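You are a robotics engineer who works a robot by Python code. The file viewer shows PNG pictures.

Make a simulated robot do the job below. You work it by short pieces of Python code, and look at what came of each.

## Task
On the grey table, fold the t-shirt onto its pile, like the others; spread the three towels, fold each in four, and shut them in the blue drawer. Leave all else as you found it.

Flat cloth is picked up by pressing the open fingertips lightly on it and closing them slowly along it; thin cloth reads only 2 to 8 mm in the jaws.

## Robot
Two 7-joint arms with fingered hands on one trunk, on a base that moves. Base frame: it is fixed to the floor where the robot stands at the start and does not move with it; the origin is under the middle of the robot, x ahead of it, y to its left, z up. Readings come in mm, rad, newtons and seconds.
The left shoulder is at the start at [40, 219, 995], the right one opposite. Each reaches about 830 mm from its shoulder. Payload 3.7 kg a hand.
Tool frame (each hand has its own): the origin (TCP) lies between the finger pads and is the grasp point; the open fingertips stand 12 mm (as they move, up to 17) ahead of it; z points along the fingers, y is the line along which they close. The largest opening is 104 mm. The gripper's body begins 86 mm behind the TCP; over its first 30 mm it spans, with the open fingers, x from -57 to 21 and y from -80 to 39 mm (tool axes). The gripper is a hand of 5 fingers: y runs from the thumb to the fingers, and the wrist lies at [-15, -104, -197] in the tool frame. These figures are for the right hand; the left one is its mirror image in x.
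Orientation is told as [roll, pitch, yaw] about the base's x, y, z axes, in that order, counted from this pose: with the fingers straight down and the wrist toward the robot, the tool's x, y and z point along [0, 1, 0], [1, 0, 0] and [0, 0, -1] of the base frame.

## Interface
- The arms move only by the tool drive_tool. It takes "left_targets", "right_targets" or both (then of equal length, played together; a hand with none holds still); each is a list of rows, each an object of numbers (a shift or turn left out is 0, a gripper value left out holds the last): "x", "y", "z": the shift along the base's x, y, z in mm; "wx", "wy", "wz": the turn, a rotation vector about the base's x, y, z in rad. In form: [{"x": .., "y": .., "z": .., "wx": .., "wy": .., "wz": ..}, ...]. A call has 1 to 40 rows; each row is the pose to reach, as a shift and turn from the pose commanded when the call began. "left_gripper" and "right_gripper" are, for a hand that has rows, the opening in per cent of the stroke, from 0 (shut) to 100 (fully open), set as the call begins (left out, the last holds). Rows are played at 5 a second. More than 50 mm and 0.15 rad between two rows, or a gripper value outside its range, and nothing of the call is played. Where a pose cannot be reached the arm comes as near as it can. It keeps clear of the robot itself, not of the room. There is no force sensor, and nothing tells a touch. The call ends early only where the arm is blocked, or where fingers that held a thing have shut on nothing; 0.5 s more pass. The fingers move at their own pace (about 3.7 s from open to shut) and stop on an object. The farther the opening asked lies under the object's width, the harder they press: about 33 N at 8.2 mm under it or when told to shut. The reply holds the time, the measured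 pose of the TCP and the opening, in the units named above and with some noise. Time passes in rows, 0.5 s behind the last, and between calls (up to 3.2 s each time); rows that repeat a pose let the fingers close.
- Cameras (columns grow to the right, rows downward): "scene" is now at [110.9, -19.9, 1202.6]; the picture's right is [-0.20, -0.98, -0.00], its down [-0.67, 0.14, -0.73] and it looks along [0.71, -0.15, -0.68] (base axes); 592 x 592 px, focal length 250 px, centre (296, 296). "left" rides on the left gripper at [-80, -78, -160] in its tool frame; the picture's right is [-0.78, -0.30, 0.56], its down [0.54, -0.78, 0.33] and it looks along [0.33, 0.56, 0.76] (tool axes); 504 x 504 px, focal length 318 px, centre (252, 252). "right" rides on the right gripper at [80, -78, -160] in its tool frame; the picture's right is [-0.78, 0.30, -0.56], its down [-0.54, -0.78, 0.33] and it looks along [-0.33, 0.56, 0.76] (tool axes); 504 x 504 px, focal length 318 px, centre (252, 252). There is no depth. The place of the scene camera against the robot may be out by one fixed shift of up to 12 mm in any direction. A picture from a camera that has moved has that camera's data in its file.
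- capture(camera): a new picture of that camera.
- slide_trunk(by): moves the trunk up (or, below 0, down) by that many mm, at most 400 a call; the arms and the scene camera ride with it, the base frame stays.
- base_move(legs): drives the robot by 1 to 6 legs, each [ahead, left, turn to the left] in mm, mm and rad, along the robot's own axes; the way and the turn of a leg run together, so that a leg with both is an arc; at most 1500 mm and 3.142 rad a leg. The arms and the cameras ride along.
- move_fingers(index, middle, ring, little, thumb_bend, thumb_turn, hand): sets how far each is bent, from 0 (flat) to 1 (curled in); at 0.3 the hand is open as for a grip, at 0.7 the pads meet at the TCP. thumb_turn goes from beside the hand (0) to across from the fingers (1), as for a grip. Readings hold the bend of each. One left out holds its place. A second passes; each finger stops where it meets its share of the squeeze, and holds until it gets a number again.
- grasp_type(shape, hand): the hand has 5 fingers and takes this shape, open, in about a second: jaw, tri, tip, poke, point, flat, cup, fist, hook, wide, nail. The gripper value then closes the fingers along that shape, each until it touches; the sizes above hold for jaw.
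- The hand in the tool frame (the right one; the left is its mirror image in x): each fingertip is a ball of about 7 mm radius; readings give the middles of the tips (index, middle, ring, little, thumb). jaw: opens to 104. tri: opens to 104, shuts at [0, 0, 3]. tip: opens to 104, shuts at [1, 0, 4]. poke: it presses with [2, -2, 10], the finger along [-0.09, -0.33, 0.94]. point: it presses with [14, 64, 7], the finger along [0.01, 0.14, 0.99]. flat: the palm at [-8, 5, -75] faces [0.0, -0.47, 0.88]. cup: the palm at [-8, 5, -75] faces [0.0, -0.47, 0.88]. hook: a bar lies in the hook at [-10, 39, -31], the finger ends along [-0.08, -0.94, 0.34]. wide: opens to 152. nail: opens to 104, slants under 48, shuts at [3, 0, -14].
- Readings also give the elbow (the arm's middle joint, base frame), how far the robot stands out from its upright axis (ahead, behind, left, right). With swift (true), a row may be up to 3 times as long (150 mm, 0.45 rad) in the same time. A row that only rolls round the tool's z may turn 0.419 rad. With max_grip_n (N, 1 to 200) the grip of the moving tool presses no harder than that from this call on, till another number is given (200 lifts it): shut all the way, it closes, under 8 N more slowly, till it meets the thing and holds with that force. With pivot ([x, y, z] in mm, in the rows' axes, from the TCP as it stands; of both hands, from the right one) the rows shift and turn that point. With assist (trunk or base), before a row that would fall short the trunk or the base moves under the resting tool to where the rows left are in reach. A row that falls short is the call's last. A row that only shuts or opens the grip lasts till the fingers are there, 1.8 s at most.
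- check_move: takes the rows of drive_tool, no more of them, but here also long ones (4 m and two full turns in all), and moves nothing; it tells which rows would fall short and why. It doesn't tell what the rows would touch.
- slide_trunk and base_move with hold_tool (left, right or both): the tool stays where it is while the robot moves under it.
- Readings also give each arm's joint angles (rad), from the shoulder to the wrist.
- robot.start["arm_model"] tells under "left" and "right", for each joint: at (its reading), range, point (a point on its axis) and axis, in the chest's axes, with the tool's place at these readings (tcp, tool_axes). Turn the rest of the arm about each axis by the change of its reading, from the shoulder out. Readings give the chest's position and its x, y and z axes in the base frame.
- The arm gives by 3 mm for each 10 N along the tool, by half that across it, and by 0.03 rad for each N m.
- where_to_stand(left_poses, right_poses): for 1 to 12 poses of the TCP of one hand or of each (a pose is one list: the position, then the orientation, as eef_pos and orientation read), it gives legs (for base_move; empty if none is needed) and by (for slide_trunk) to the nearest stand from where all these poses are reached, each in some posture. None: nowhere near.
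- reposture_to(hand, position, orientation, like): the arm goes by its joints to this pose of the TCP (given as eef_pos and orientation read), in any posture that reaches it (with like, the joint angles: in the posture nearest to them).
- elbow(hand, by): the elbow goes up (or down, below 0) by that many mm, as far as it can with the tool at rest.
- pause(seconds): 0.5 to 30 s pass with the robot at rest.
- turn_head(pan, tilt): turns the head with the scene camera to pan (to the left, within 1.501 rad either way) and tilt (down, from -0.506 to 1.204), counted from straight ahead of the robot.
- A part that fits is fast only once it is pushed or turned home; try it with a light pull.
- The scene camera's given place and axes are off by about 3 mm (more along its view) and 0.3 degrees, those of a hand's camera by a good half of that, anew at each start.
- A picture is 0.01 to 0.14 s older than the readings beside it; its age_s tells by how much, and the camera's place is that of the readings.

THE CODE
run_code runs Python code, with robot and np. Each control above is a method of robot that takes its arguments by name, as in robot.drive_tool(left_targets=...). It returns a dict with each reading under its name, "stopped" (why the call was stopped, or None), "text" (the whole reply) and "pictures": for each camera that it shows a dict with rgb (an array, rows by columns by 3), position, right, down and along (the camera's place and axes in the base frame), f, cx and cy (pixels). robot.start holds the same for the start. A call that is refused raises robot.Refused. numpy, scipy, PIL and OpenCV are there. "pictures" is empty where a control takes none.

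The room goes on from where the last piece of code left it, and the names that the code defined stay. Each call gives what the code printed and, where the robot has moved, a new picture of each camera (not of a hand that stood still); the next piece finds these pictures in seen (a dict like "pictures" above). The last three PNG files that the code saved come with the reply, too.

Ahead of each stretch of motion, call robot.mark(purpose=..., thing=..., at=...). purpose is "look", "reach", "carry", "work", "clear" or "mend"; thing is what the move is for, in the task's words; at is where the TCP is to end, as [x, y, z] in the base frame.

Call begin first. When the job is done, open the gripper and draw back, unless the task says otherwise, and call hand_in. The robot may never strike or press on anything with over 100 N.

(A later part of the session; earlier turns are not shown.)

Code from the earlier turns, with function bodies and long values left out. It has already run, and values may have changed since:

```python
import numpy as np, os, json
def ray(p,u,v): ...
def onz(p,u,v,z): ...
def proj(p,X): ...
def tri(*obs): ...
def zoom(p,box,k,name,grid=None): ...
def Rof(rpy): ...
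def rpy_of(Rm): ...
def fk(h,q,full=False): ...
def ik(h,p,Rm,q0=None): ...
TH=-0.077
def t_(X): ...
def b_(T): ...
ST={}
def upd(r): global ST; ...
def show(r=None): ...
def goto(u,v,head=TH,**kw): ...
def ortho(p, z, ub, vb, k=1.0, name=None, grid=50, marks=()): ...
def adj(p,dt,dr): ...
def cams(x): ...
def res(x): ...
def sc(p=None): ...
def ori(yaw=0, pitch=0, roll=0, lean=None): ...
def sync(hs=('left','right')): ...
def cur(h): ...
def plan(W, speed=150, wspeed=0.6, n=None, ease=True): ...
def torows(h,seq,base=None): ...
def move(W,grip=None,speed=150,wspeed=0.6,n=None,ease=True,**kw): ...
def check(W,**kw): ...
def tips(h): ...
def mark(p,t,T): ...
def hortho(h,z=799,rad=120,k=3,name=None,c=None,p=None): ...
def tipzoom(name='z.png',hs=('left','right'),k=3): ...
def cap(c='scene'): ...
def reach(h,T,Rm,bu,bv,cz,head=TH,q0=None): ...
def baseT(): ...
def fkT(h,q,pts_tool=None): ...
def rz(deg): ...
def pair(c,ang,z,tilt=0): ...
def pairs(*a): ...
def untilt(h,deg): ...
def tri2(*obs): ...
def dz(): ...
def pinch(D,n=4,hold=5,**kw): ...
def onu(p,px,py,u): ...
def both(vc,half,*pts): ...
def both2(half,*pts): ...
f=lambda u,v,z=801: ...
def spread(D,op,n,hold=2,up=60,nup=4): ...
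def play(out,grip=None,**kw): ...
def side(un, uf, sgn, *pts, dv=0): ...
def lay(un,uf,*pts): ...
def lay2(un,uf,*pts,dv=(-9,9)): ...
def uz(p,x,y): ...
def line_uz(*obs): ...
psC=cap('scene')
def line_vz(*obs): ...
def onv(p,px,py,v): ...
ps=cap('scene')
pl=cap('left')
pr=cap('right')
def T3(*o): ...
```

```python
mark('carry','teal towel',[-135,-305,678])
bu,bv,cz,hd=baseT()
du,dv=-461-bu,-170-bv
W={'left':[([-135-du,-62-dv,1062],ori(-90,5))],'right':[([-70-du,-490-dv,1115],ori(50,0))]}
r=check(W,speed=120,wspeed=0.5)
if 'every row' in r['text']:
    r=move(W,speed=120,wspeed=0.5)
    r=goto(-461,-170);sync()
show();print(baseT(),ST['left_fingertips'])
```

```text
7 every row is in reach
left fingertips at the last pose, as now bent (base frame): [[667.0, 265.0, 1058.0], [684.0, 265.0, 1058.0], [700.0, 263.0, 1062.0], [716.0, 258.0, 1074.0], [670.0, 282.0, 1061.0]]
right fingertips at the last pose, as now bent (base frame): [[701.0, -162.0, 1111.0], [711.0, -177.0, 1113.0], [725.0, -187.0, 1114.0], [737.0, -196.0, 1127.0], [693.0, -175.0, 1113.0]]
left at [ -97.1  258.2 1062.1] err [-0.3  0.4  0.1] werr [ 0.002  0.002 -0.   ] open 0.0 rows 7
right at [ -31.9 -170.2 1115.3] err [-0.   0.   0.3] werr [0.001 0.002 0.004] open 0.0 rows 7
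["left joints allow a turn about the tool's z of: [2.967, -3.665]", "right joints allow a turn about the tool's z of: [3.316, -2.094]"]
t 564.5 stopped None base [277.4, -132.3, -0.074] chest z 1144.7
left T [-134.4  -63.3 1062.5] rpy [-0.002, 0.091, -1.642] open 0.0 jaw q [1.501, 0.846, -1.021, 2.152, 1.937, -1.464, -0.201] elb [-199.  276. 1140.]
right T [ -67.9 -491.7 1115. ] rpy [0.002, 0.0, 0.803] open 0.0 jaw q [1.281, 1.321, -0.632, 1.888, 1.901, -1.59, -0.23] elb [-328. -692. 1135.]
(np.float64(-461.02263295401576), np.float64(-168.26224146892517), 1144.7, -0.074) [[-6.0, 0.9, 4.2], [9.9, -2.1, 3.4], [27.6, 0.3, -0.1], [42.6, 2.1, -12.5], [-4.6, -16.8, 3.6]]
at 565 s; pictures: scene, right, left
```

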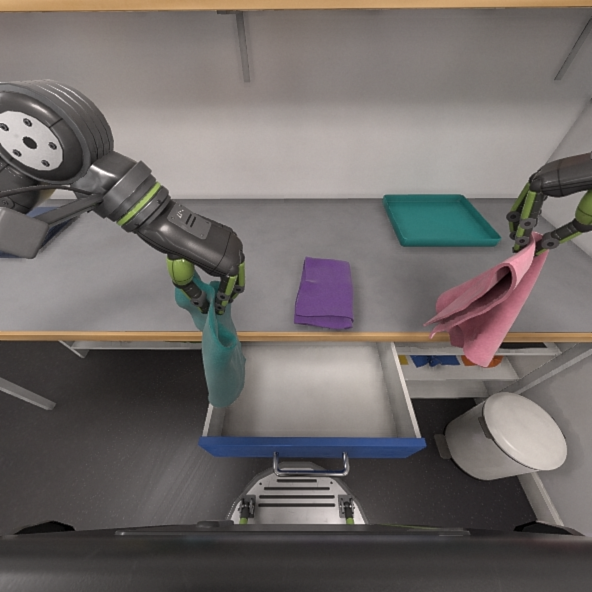

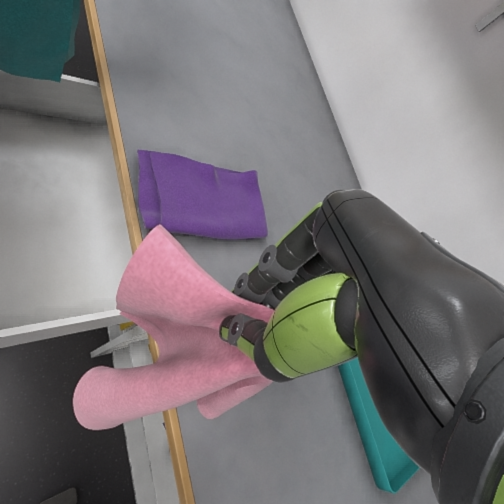

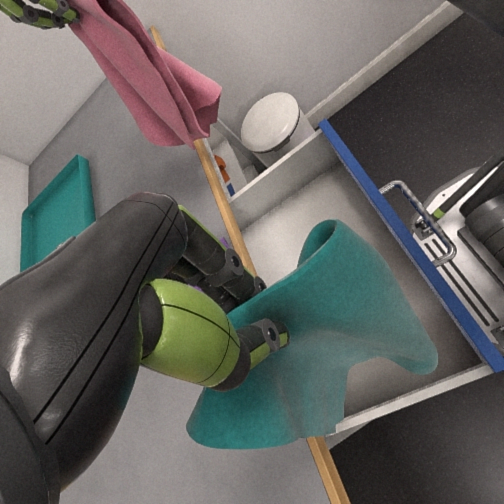

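```python
ps=cap('scene');pl=cap('left');pr=cap('right')
zoom(ps,(160,260,290,460),5,'a.png',grid=10);zoom(pl,(170,200,504,470),3.2,'c.png',grid=20);zoom(pr,(0,0,130,130),6,'b.png',grid=10)
```

```text
at 570 s; pictures: a.png, c.png, b.png
```

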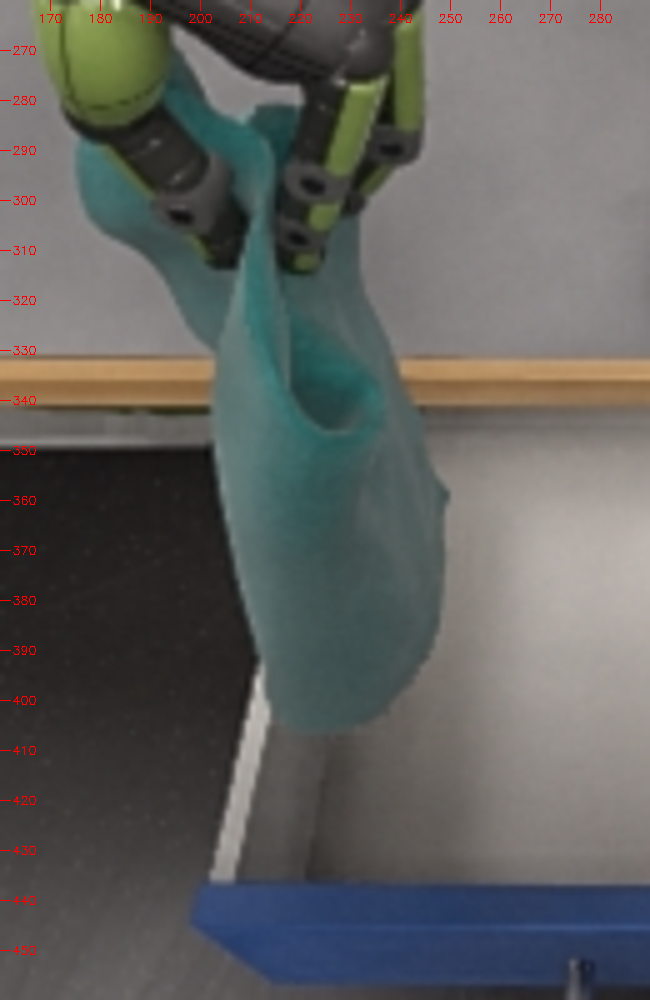

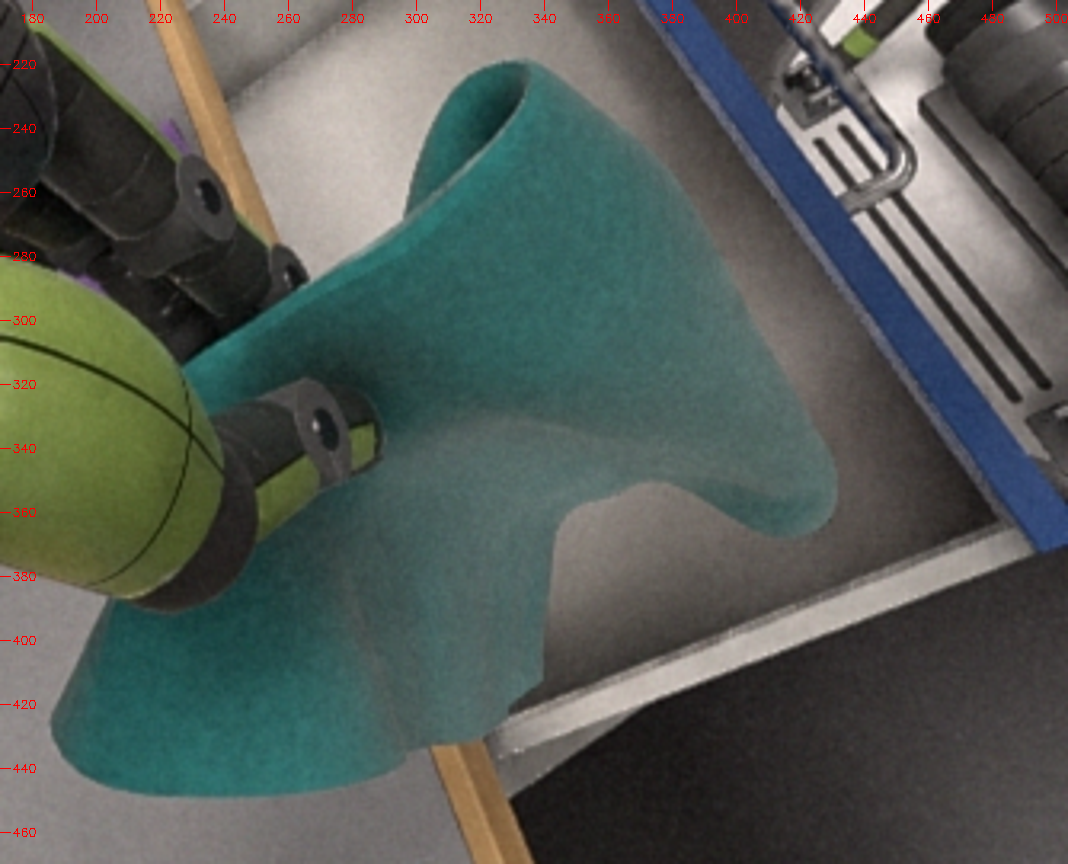

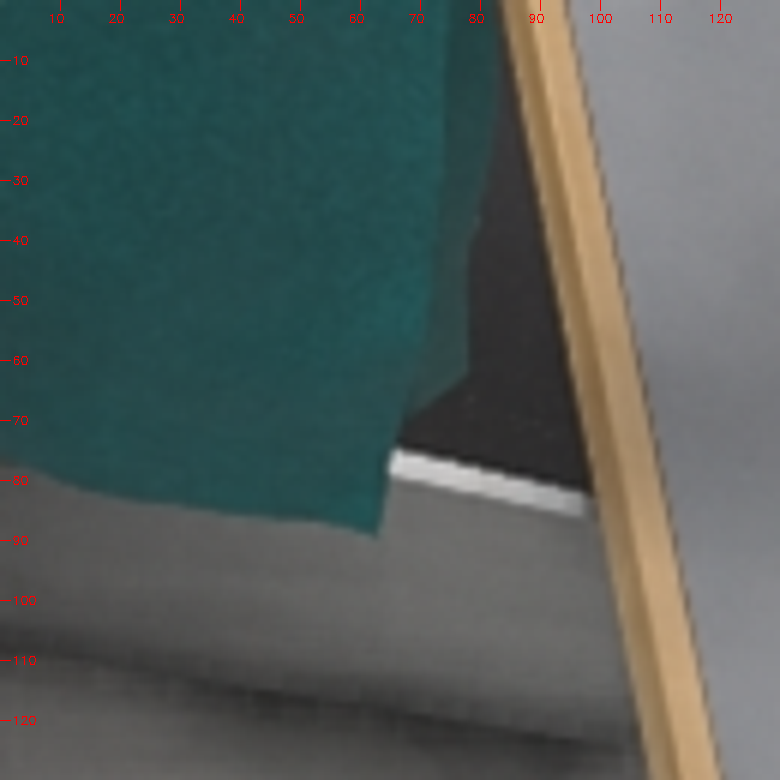

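```python
print('under corner',T3((ps,249.7,359),(pr,63,89)),'top corner',T3((pl,339,412),(pr,78,62)),'crease',T3((ps,218,404),(pl,420,365)))
print('L floor',line_vz((ps,221.5,432),(pr,50,116)),'L top',line_vz((ps,207,434),(pr,80,83)),'R floor',line_vz((ps,397,432),(psC,448.5,352)))
LT=lambda v,z,pt,u=-135:([u,v,z],ori(-90,pt))
r=check({'left':[LT(-68,935,10),LT(-90,900,14),LT(-140,862,16),LT(-200,800,16),LT(-260,735,15),LT(-303,678,14)]},speed=120)
```

```text
under corner (array([-84., -60., 803.]), [0.6, 0.6]) top corner (array([-56.,   7., 799.]), [4.1, 4.1]) crease (array([-176.,   -4.,  784.]), [3.6, 3.6])
L floor [ 21.7 632.6] L top [ 23.  738.1] R floor [-417.9  641.3]
20 every row is in reach
left fingertips at the last pose, as now bent (base frame): [[586.0, -290.0, 674.0], [602.0, -289.0, 675.0], [619.0, -293.0, 678.0], [635.0, -299.0, 689.0], [588.0, -273.0, 679.0]]
at 570 s; pictures: scene
```

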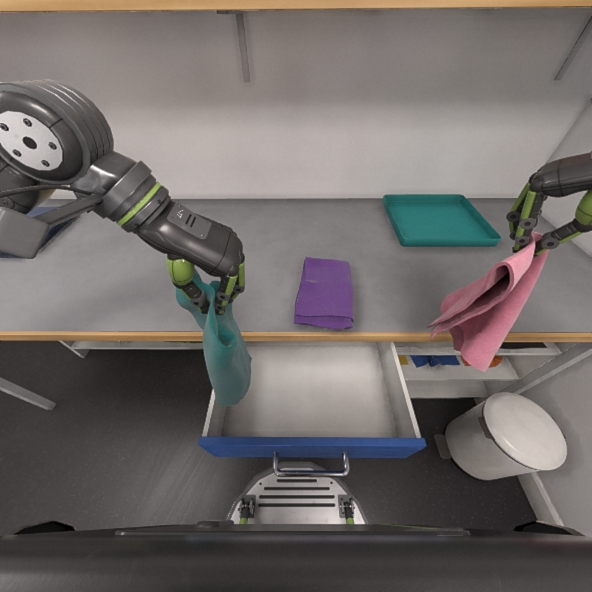

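```python
r=move({'left':[LT(-85,1010,5),LT(-76,965,6),LT(-62,926,8),LT(-92,895,12),LT(-142,858,15),LT(-205,797,16)]},speed=[90,90,80,100,110,110])
ps=cap('scene');zoom(ps,(190,300,430,460),5,'a.png',grid=10)
```

```text
left at [-135.3 -204.8  795.9] err [-0.3  0.2 -1.1] werr [-0.001  0.005 -0.002] open 0.0 rows 18
["left joints allow a turn about the tool's z of: [2.793, -1.396]"]
at 575 s; pictures: scene, left, a.png
```

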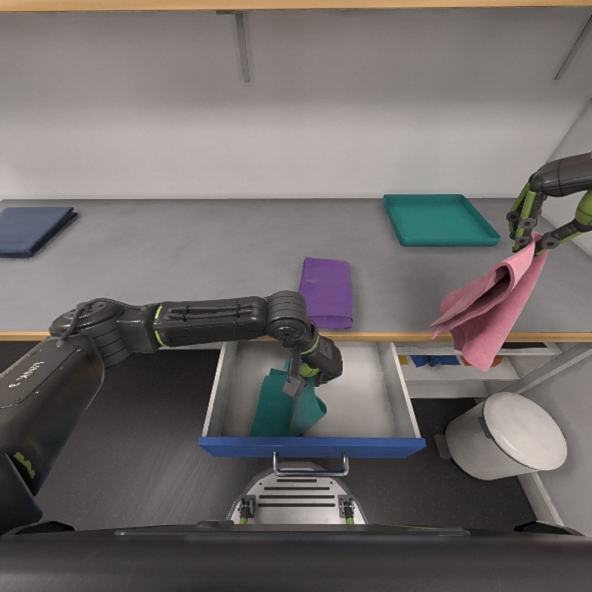

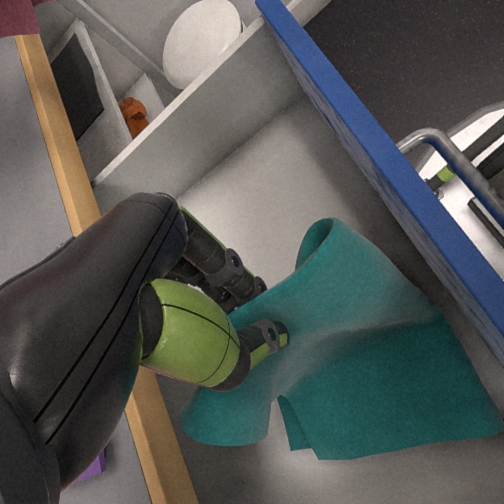

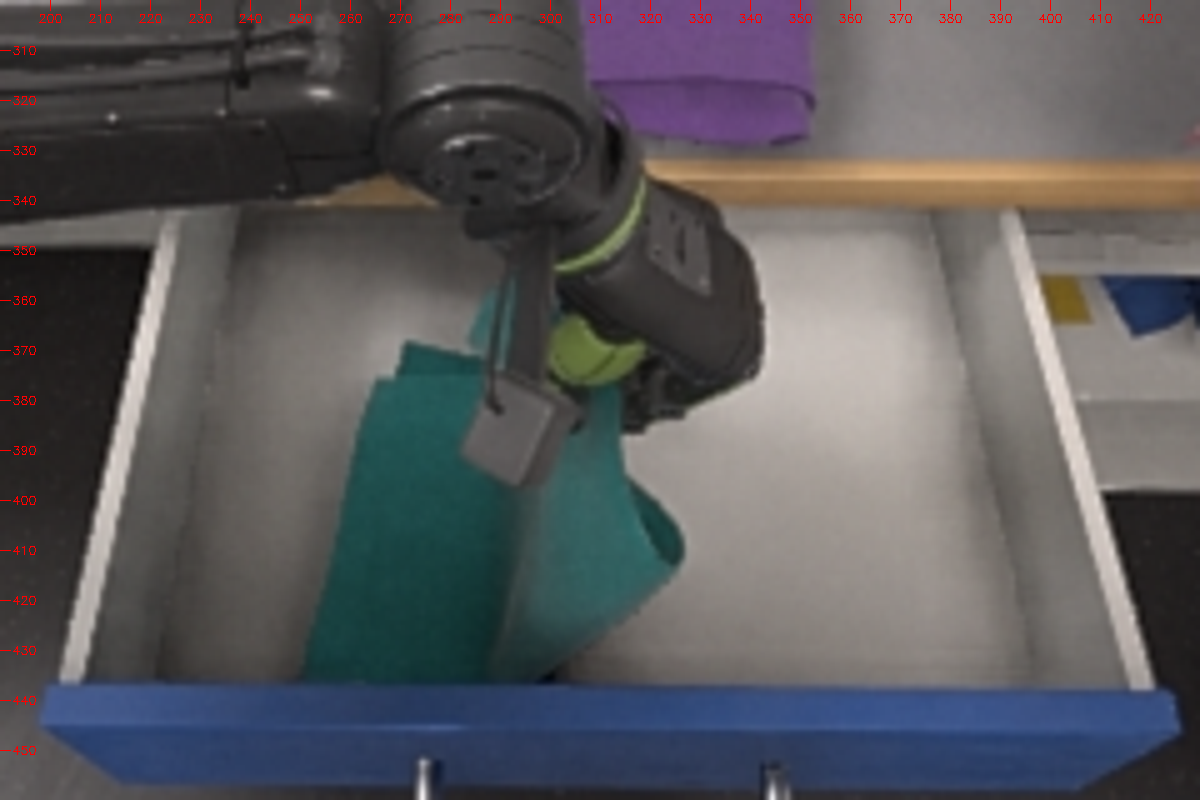

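```python
r=move({'left':[LT(-264,733,17,-133),LT(-312,672,18,-132)]},speed=[110,70])
print(dz(),tips('left').round(0))
ps=cap('scene');zoom(ps,(190,300,430,460),5,'a.png',grid=10)
```

```text
left at [-132.7 -311.4  671.8] err [-0.7  0.6 -0.2] werr [-0.003 -0.002 -0.002] open 0.0 rows 10
["left joints allow a turn about the tool's z of: [0.698, -1.222]"]
[np.float64(-0.2), np.float64(-0.1)] [[-139. -311.  668.]
 [-123. -308.  669.]
 [-105. -312.  672.]
 [ -90. -317.  683.]
 [-137. -294.  674.]]
at 578 s; pictures: scene, left, a.png
```

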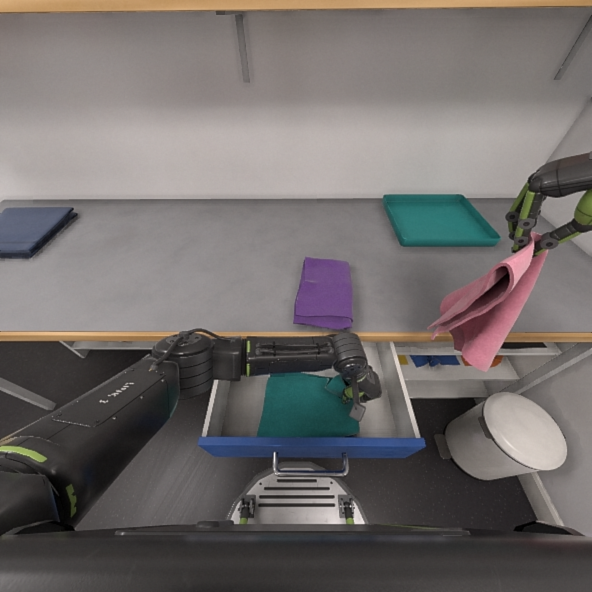

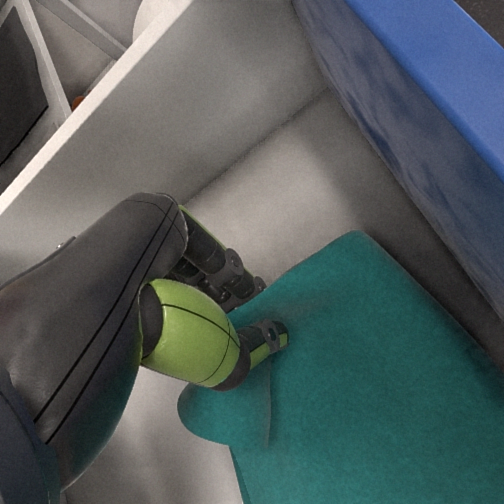

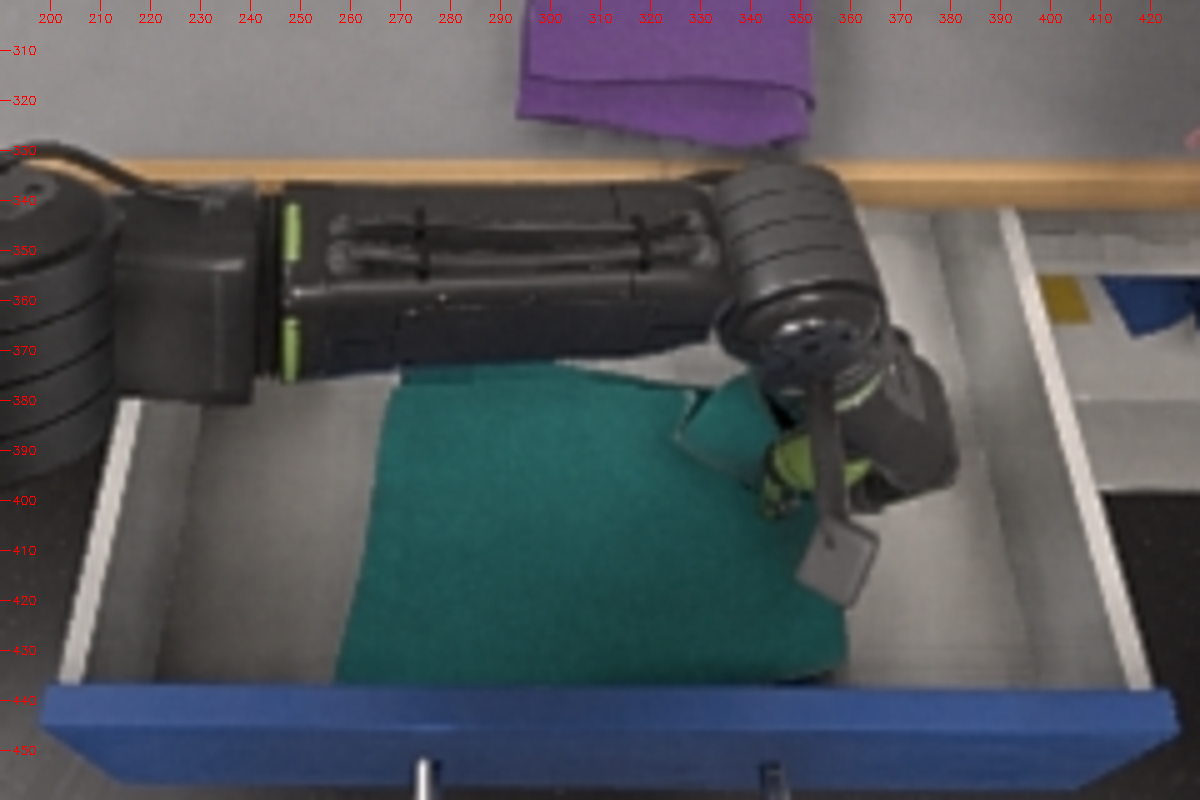

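```python
mark('clear','teal towel',[-130,-220,860])
r=move({'left':[LT(-313,673,18,-132),LT(-322,680,15,-132),LT(-318,740,10,-132),LT(-240,860,0,-130)]},grip={'left':45},speed=[1.2,18,90,170])
ps=cap('scene');zoom(ps,(190,300,430,460),5,'a.png',grid=10)
hortho('left',655,230,2,'l.png',p=cap('left'),c=[-130,-200])
```

```text
left at [-130.8 -239.   859.8] err [-0.8  1.  -0.2] werr [-0.     0.002  0.002] open 46.8 rows 17
["left joints allow a turn about the tool's z of: [3.142, -2.618]"]
at 585 s; pictures: scene, left, a.png, l.png
```

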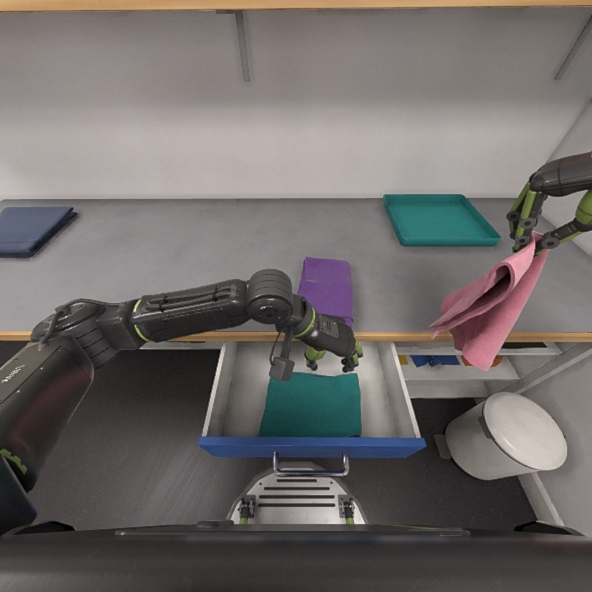

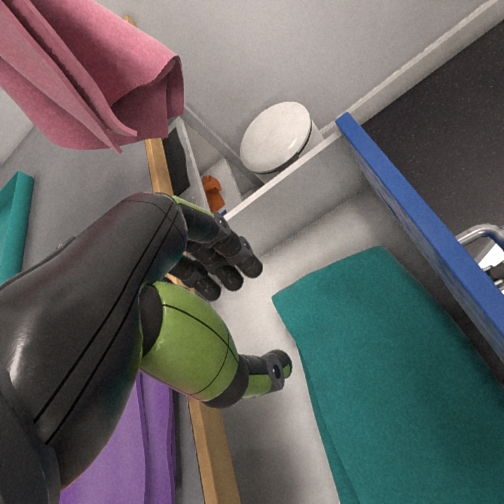

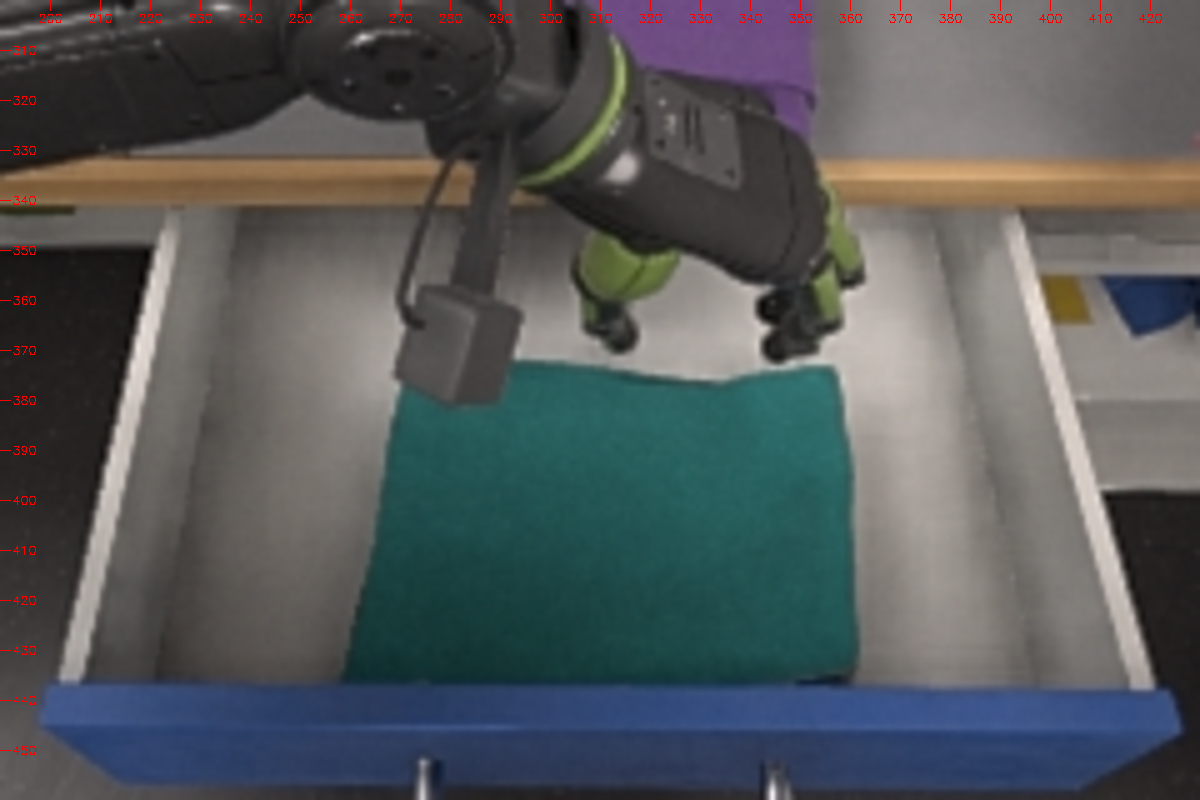

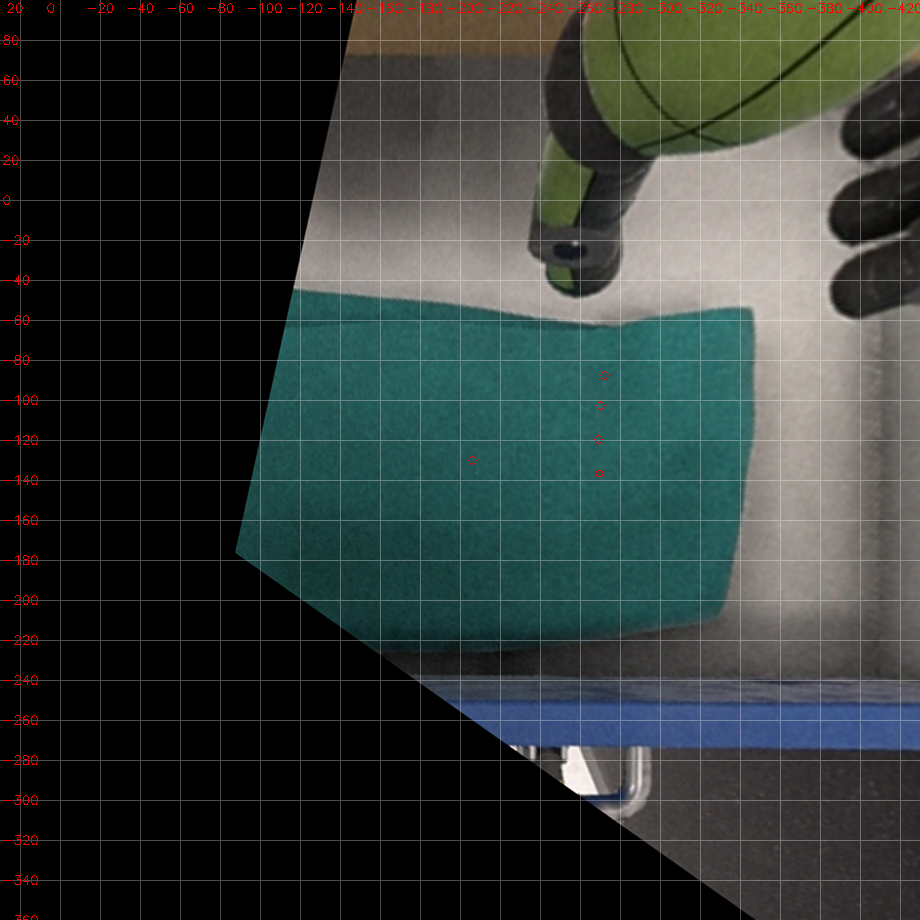

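```python
ps=cap('scene');pl=cap('left');pr=cap('right')
zoom(ps,(415,210,575,385),6,'a.png',grid=10);zoom(pl,(0,0,210,170),5,'b.png',grid=10);zoom(pr,(50,200,310,450),4,'c.png',grid=20)
```

```text
at 585 s; pictures: a.png, b.png, c.png
```

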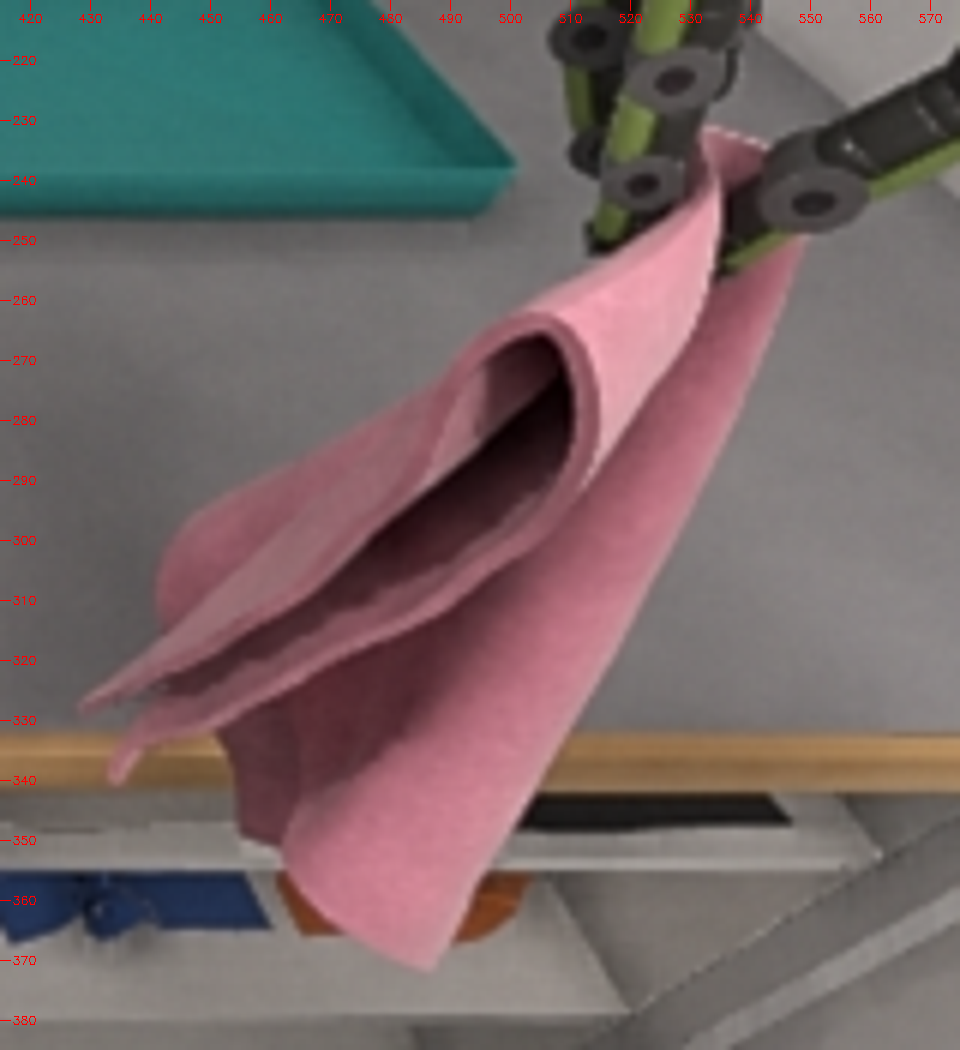

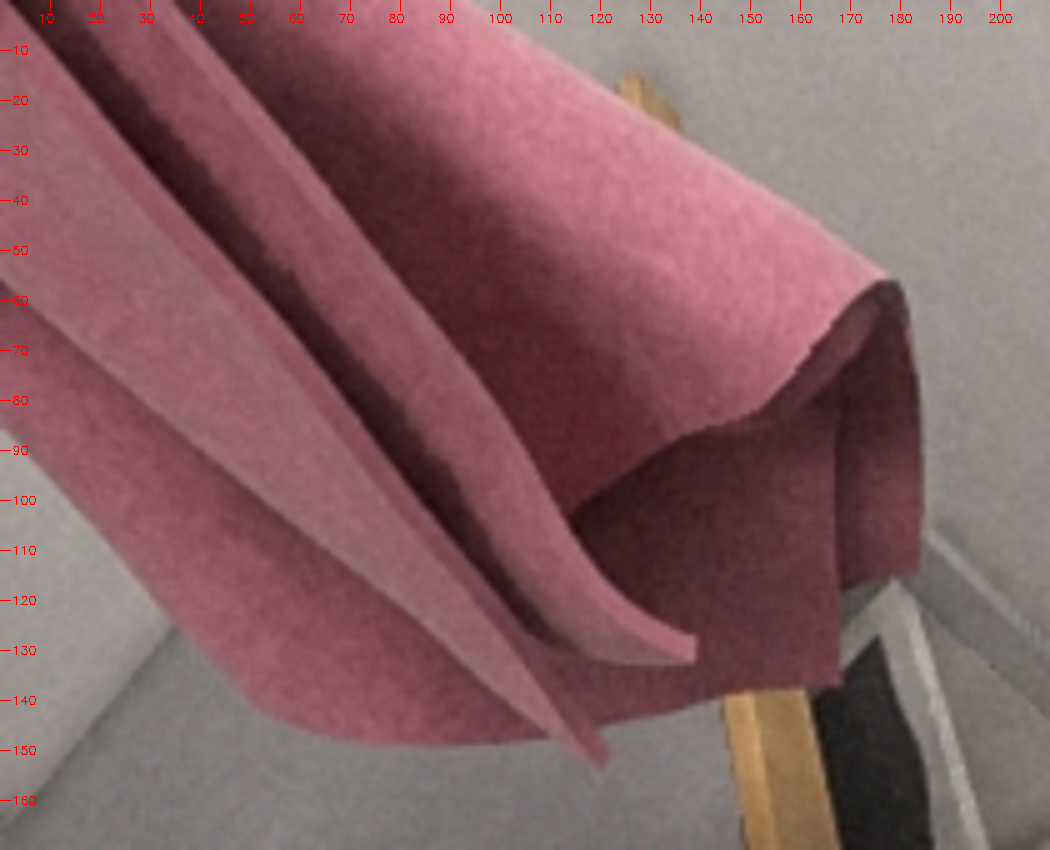

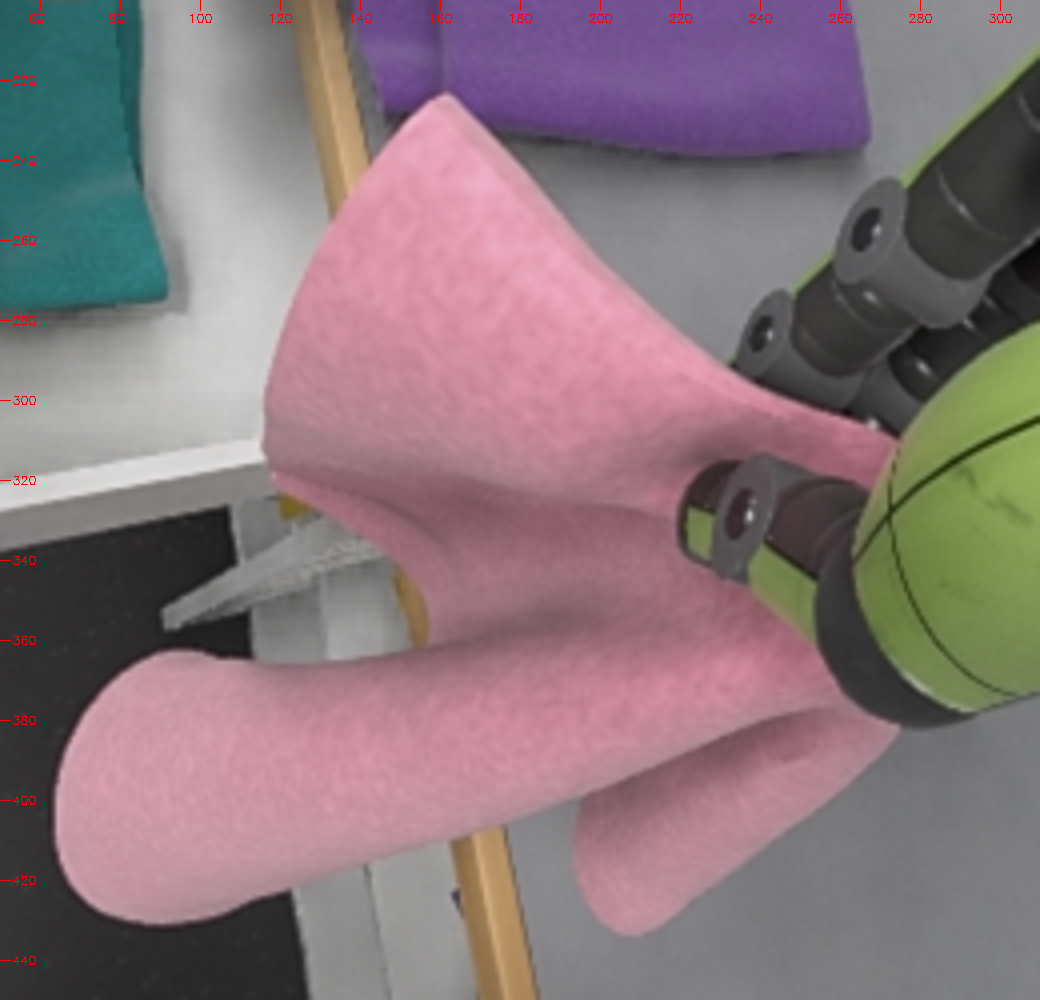

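```python
def tool(h,X):  # table point -> tool frame
    return (Rof(ST[h+'_orientation']).T@(b_(X)-np.array(ST[h+'_eef_pos']))).round(0)
for nm,o in [('A loop',((ps,505,264),(pr,161,226))),('A open1',((ps,428.5,328.5),(pl,121,152))),('A open2',((ps,434,340),(pl,139,130))),('thumb flute',((ps,487,371),(pl,178,57),(pr,68,415))),('C1',((ps,455,348),(pl,168,137))),('finger flute',((ps,441,305),(pl,55,141)))]:
    X,e=T3(*o);print(nm,X,e,tool('right',X))
o,d=ray(pr,208,428)
for s in (250,290,330,370):
    X=t_(o+s*d);q=tool('right',X);print(s,X.round(0),q,round(np.linalg.norm(q)),'scene px',proj(ps,o+s*d).round(0),'left px',proj(pl,o+s*d).round(0))
```

```text
A loop [-112. -436. 1119.] [2.5, 2.5] [69. 14. -4.]
A open1 [ -58. -450.  886.] [0.4, 0.4] [ 18.  38. 229.]
A open2 [ -88. -450.  889.] [0.7, 0.7] [ 41.  19. 226.]
thumb flute [-145. -536.  874.] [1.5, 1.5, 3.0] [ 31. -84. 241.]
C1 [ -68. -533.  820.] [1.6, 1.6] [-27. -32. 295.]
finger flute [ -22. -470.  927.] [3.8, 3.8] [-22.  45. 188.]
250 [ -79. -558. 1053.] [-34. -59.  62.] 92 scene px [545. 280.] left px [-64. -79.]
290 [ -63. -567. 1018.] [-52. -56.  97.] 123 scene px [529. 288.] left px [-15. -19.]
330 [ -48. -576.  982.] [-70. -53. 133.] 159 scene px [515. 295.] left px [21. 26.]
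370 [ -32. -586.  946.] [-88. -50. 168.] 196 scene px [504. 301.] left px [50. 62.]
at 585 s; pictures: none, as the robot has not moved
```

```python
mark('mend','pink towel',[55,457,825])
bu,bv,cz,hd=baseT()
W={'left':[([-90,-60,910],ori(-60,0)),([bu+420,bv+330,930],ori(-20,0))],'right':[([-60,-440,1132],ori(28,0)),([bu+420,bv-200,1138],ori(0,0))]}
r=check(W,speed=220,wspeed=0.6)
def route(*pts):
    x,y,a=ST['robot x, y, heading'];legs=[]
    for u,v in pts:
        T=b_([u,v,0]);d=T[:2]-[x,y];th=TH-a;c,s_=np.cos(-(a+th/2)),np.sin(-(a+th/2))
        legs.append([float(c*d[0]-s_*d[1]),float(s_*d[0]+c*d[1]),float(th)]);x,y,a=T[0],T[1],TH
    r=upd(robot.base_move(legs=legs));sync();print(r['stopped'],baseT());return r
if 'every row' in r['text']:
    r=move(W,speed=220,wspeed=0.6)
    r=route((-461,240),(-340,400))
show()
```

```text
11 every row is in reach
left fingertips at the last pose, as now bent (base frame): [[747.0, 147.0, 926.0], [753.0, 163.0, 926.0], [761.0, 178.0, 930.0], [769.0, 191.0, 942.0], [692.0, 179.0, 927.0]]
right fingertips at the last pose, as now bent (base frame): [[683.0, -357.0, 1134.0], [677.0, -374.0, 1136.0], [680.0, -391.0, 1137.0], [680.0, -406.0, 1150.0], [667.0, -360.0, 1136.0]]
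left at [-40.7 162.7 929.8] err [ 0.3  1.  -0.2] werr [-0.002 -0.005  0.   ] open 46.8 rows 11
right at [ -39.9 -367.1 1137.7] err [ 1.1  1.2 -0.3] werr [-0.002 -0.     0.002] open 0.0 rows 11
["left joints allow a turn about the tool's z of: [3.316, -2.443]", "right joints allow a turn about the tool's z of: [2.443, -3.491]"]
None (np.float64(-339.2049118740148), np.float64(400.39340374254647), 1144.8, -0.08)
t 593.2 stopped None base [442.6, 425.3, -0.08] chest z 1144.8
left T [ 81.9 735.  928.6] rpy [-0.002, -0.005, -0.429] open 46.8 jaw q [0.983, 1.51, -1.028, 2.14, 1.314, -0.929, 0.339] elb [-263.  938. 1134.]
right T [  81.   205.6 1138.1] rpy [-0.004, 0.0, -0.079] open 0.0 jaw q [1.719, 0.904, -1.014, 2.122, 1.386, -1.855, 1.107] elb [ -93.  -54. 1187.]
at 594 s; pictures: scene, right, left
```

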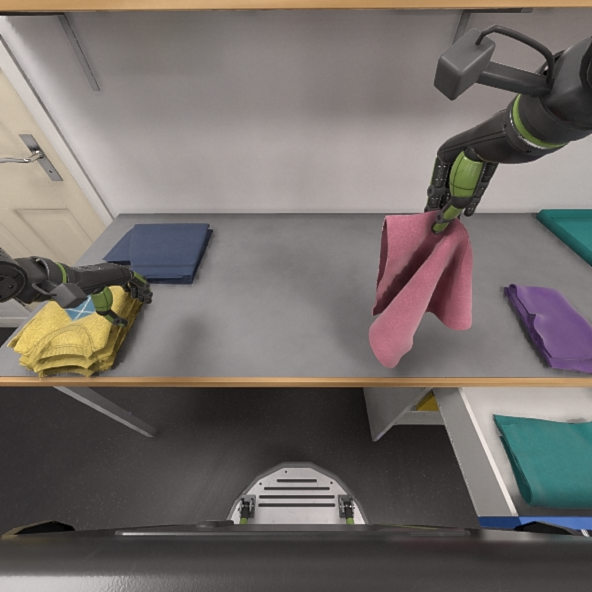

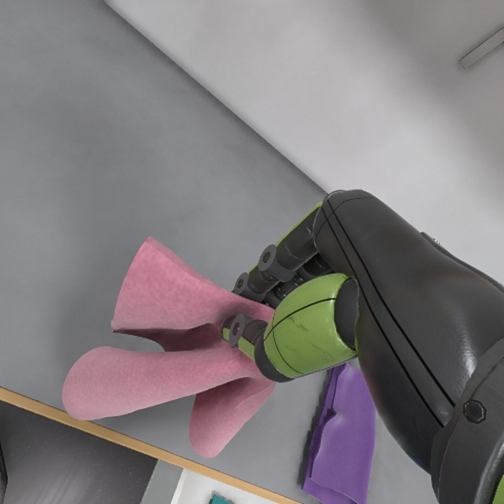

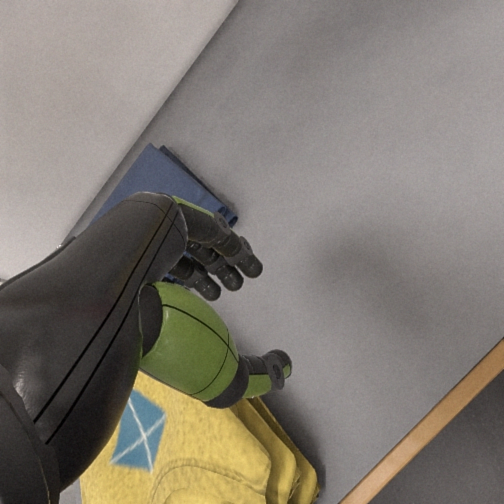

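```python
ax=np.array([-0.82,-0.57,0])
RL=lambda u,v,z,ln:([u,v,z],ori(0,lean=ax*ln))
W={'right':[RL(200,185,1130,12),RL(262,170,1090,25),RL(230,213,1042,25),RL(175,293,985,25),RL(115,378,900,20),RL(64,450,828,12)]}
r=check(W,speed=130)
if 'every row' in r['text']:
    r=move(W,speed=[150,120,120,140,140,100])
ps=cap('scene');ortho(ps,803,(-30,400),(100,640),2,'o.png',20)
```

```text
25 every row is in reach
right fingertips at the last pose, as now bent (base frame): [[850.0, 448.0, 823.0], [845.0, 431.0, 827.0], [846.0, 415.0, 832.0], [845.0, 402.0, 847.0], [834.0, 444.0, 824.0]]
right at [ 62.6 449.  827.9] err [-1.4 -1.  -0.1] werr [-0.     0.002  0.004] open 0.0 rows 25
["right joints allow a turn about the tool's z of: [1.396, -4.363]"]
at 604 s; pictures: scene, right, o.png
```

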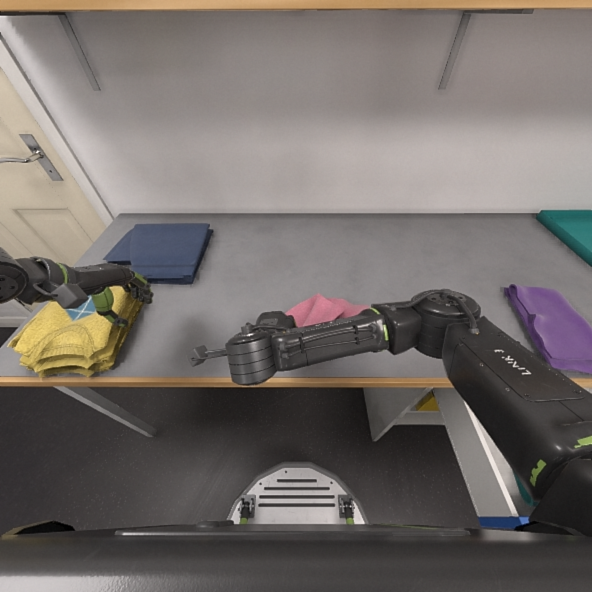

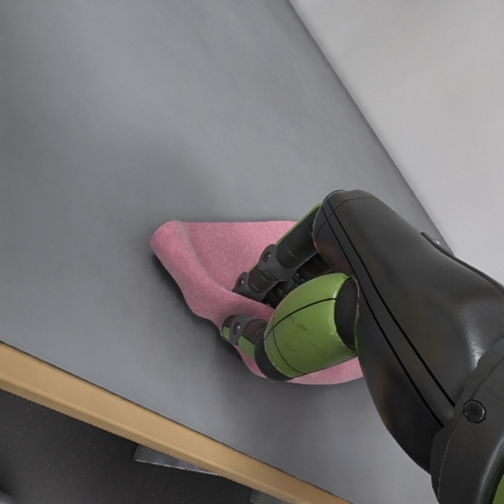

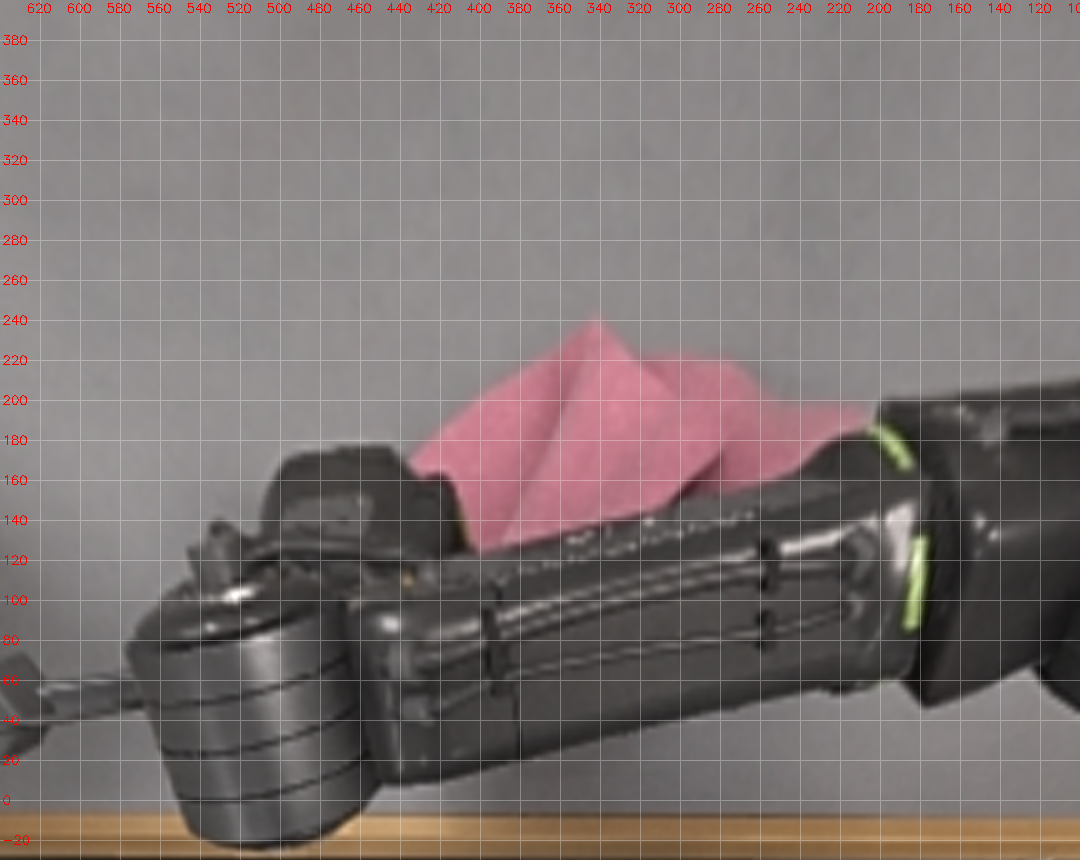

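```python
W={'right':[RL(63,450,828,11),RL(45,452,836,6),([45,420,885],ori(0,0)),([70,235,890],ori(10,0))],
   'left':[([82,733,930],ori(-20,0)),([82,725,930],ori(-20,0)),([80,700,925],ori(-18,0)),([80,560,895],ori(-12,0))]}
r=check(W,speed=[2,30,120,200])
if 'every row' in r['text']:
    r=move(W,grip={'right':36,'left':36},speed=[2,30,120,200])
ps=cap('scene');ortho(ps,803,(-30,400),(100,640),2,'o.png',20)
hortho('left',803,150,3,'l.png',p=cap('left'),c=[130,470]);hortho('right',803,150,3,'r.png',p=cap('right'),c=[130,320])
```

```text
17 every row is in reach
left fingertips at the last pose, as now bent (base frame): [[900.0, 537.0, 892.0], [904.0, 554.0, 892.0], [910.0, 570.0, 896.0], [916.0, 584.0, 908.0], [842.0, 561.0, 893.0]]
right fingertips at the last pose, as now bent (base frame): [[837.0, 235.0, 886.0], [836.0, 217.0, 887.0], [841.0, 200.0, 889.0], [843.0, 185.0, 902.0], [824.0, 228.0, 888.0]]
right at [ 68.2 234.2 889.7] err [-1.8 -0.8 -0.3] werr [0.005 0.003 0.001] open 37.9 rows 17
left at [ 79.7 558.7 895.5] err [-0.3 -1.3  0.5] werr [ 0.002 -0.     0.002] open 35.6 rows 17
["left joints allow a turn about the tool's z of: [4.014, -1.745]", "right joints allow a turn about the tool's z of: [1.745, -4.014]"]
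at 608 s; pictures: scene, right, left, o.png, l.png, r.png
```

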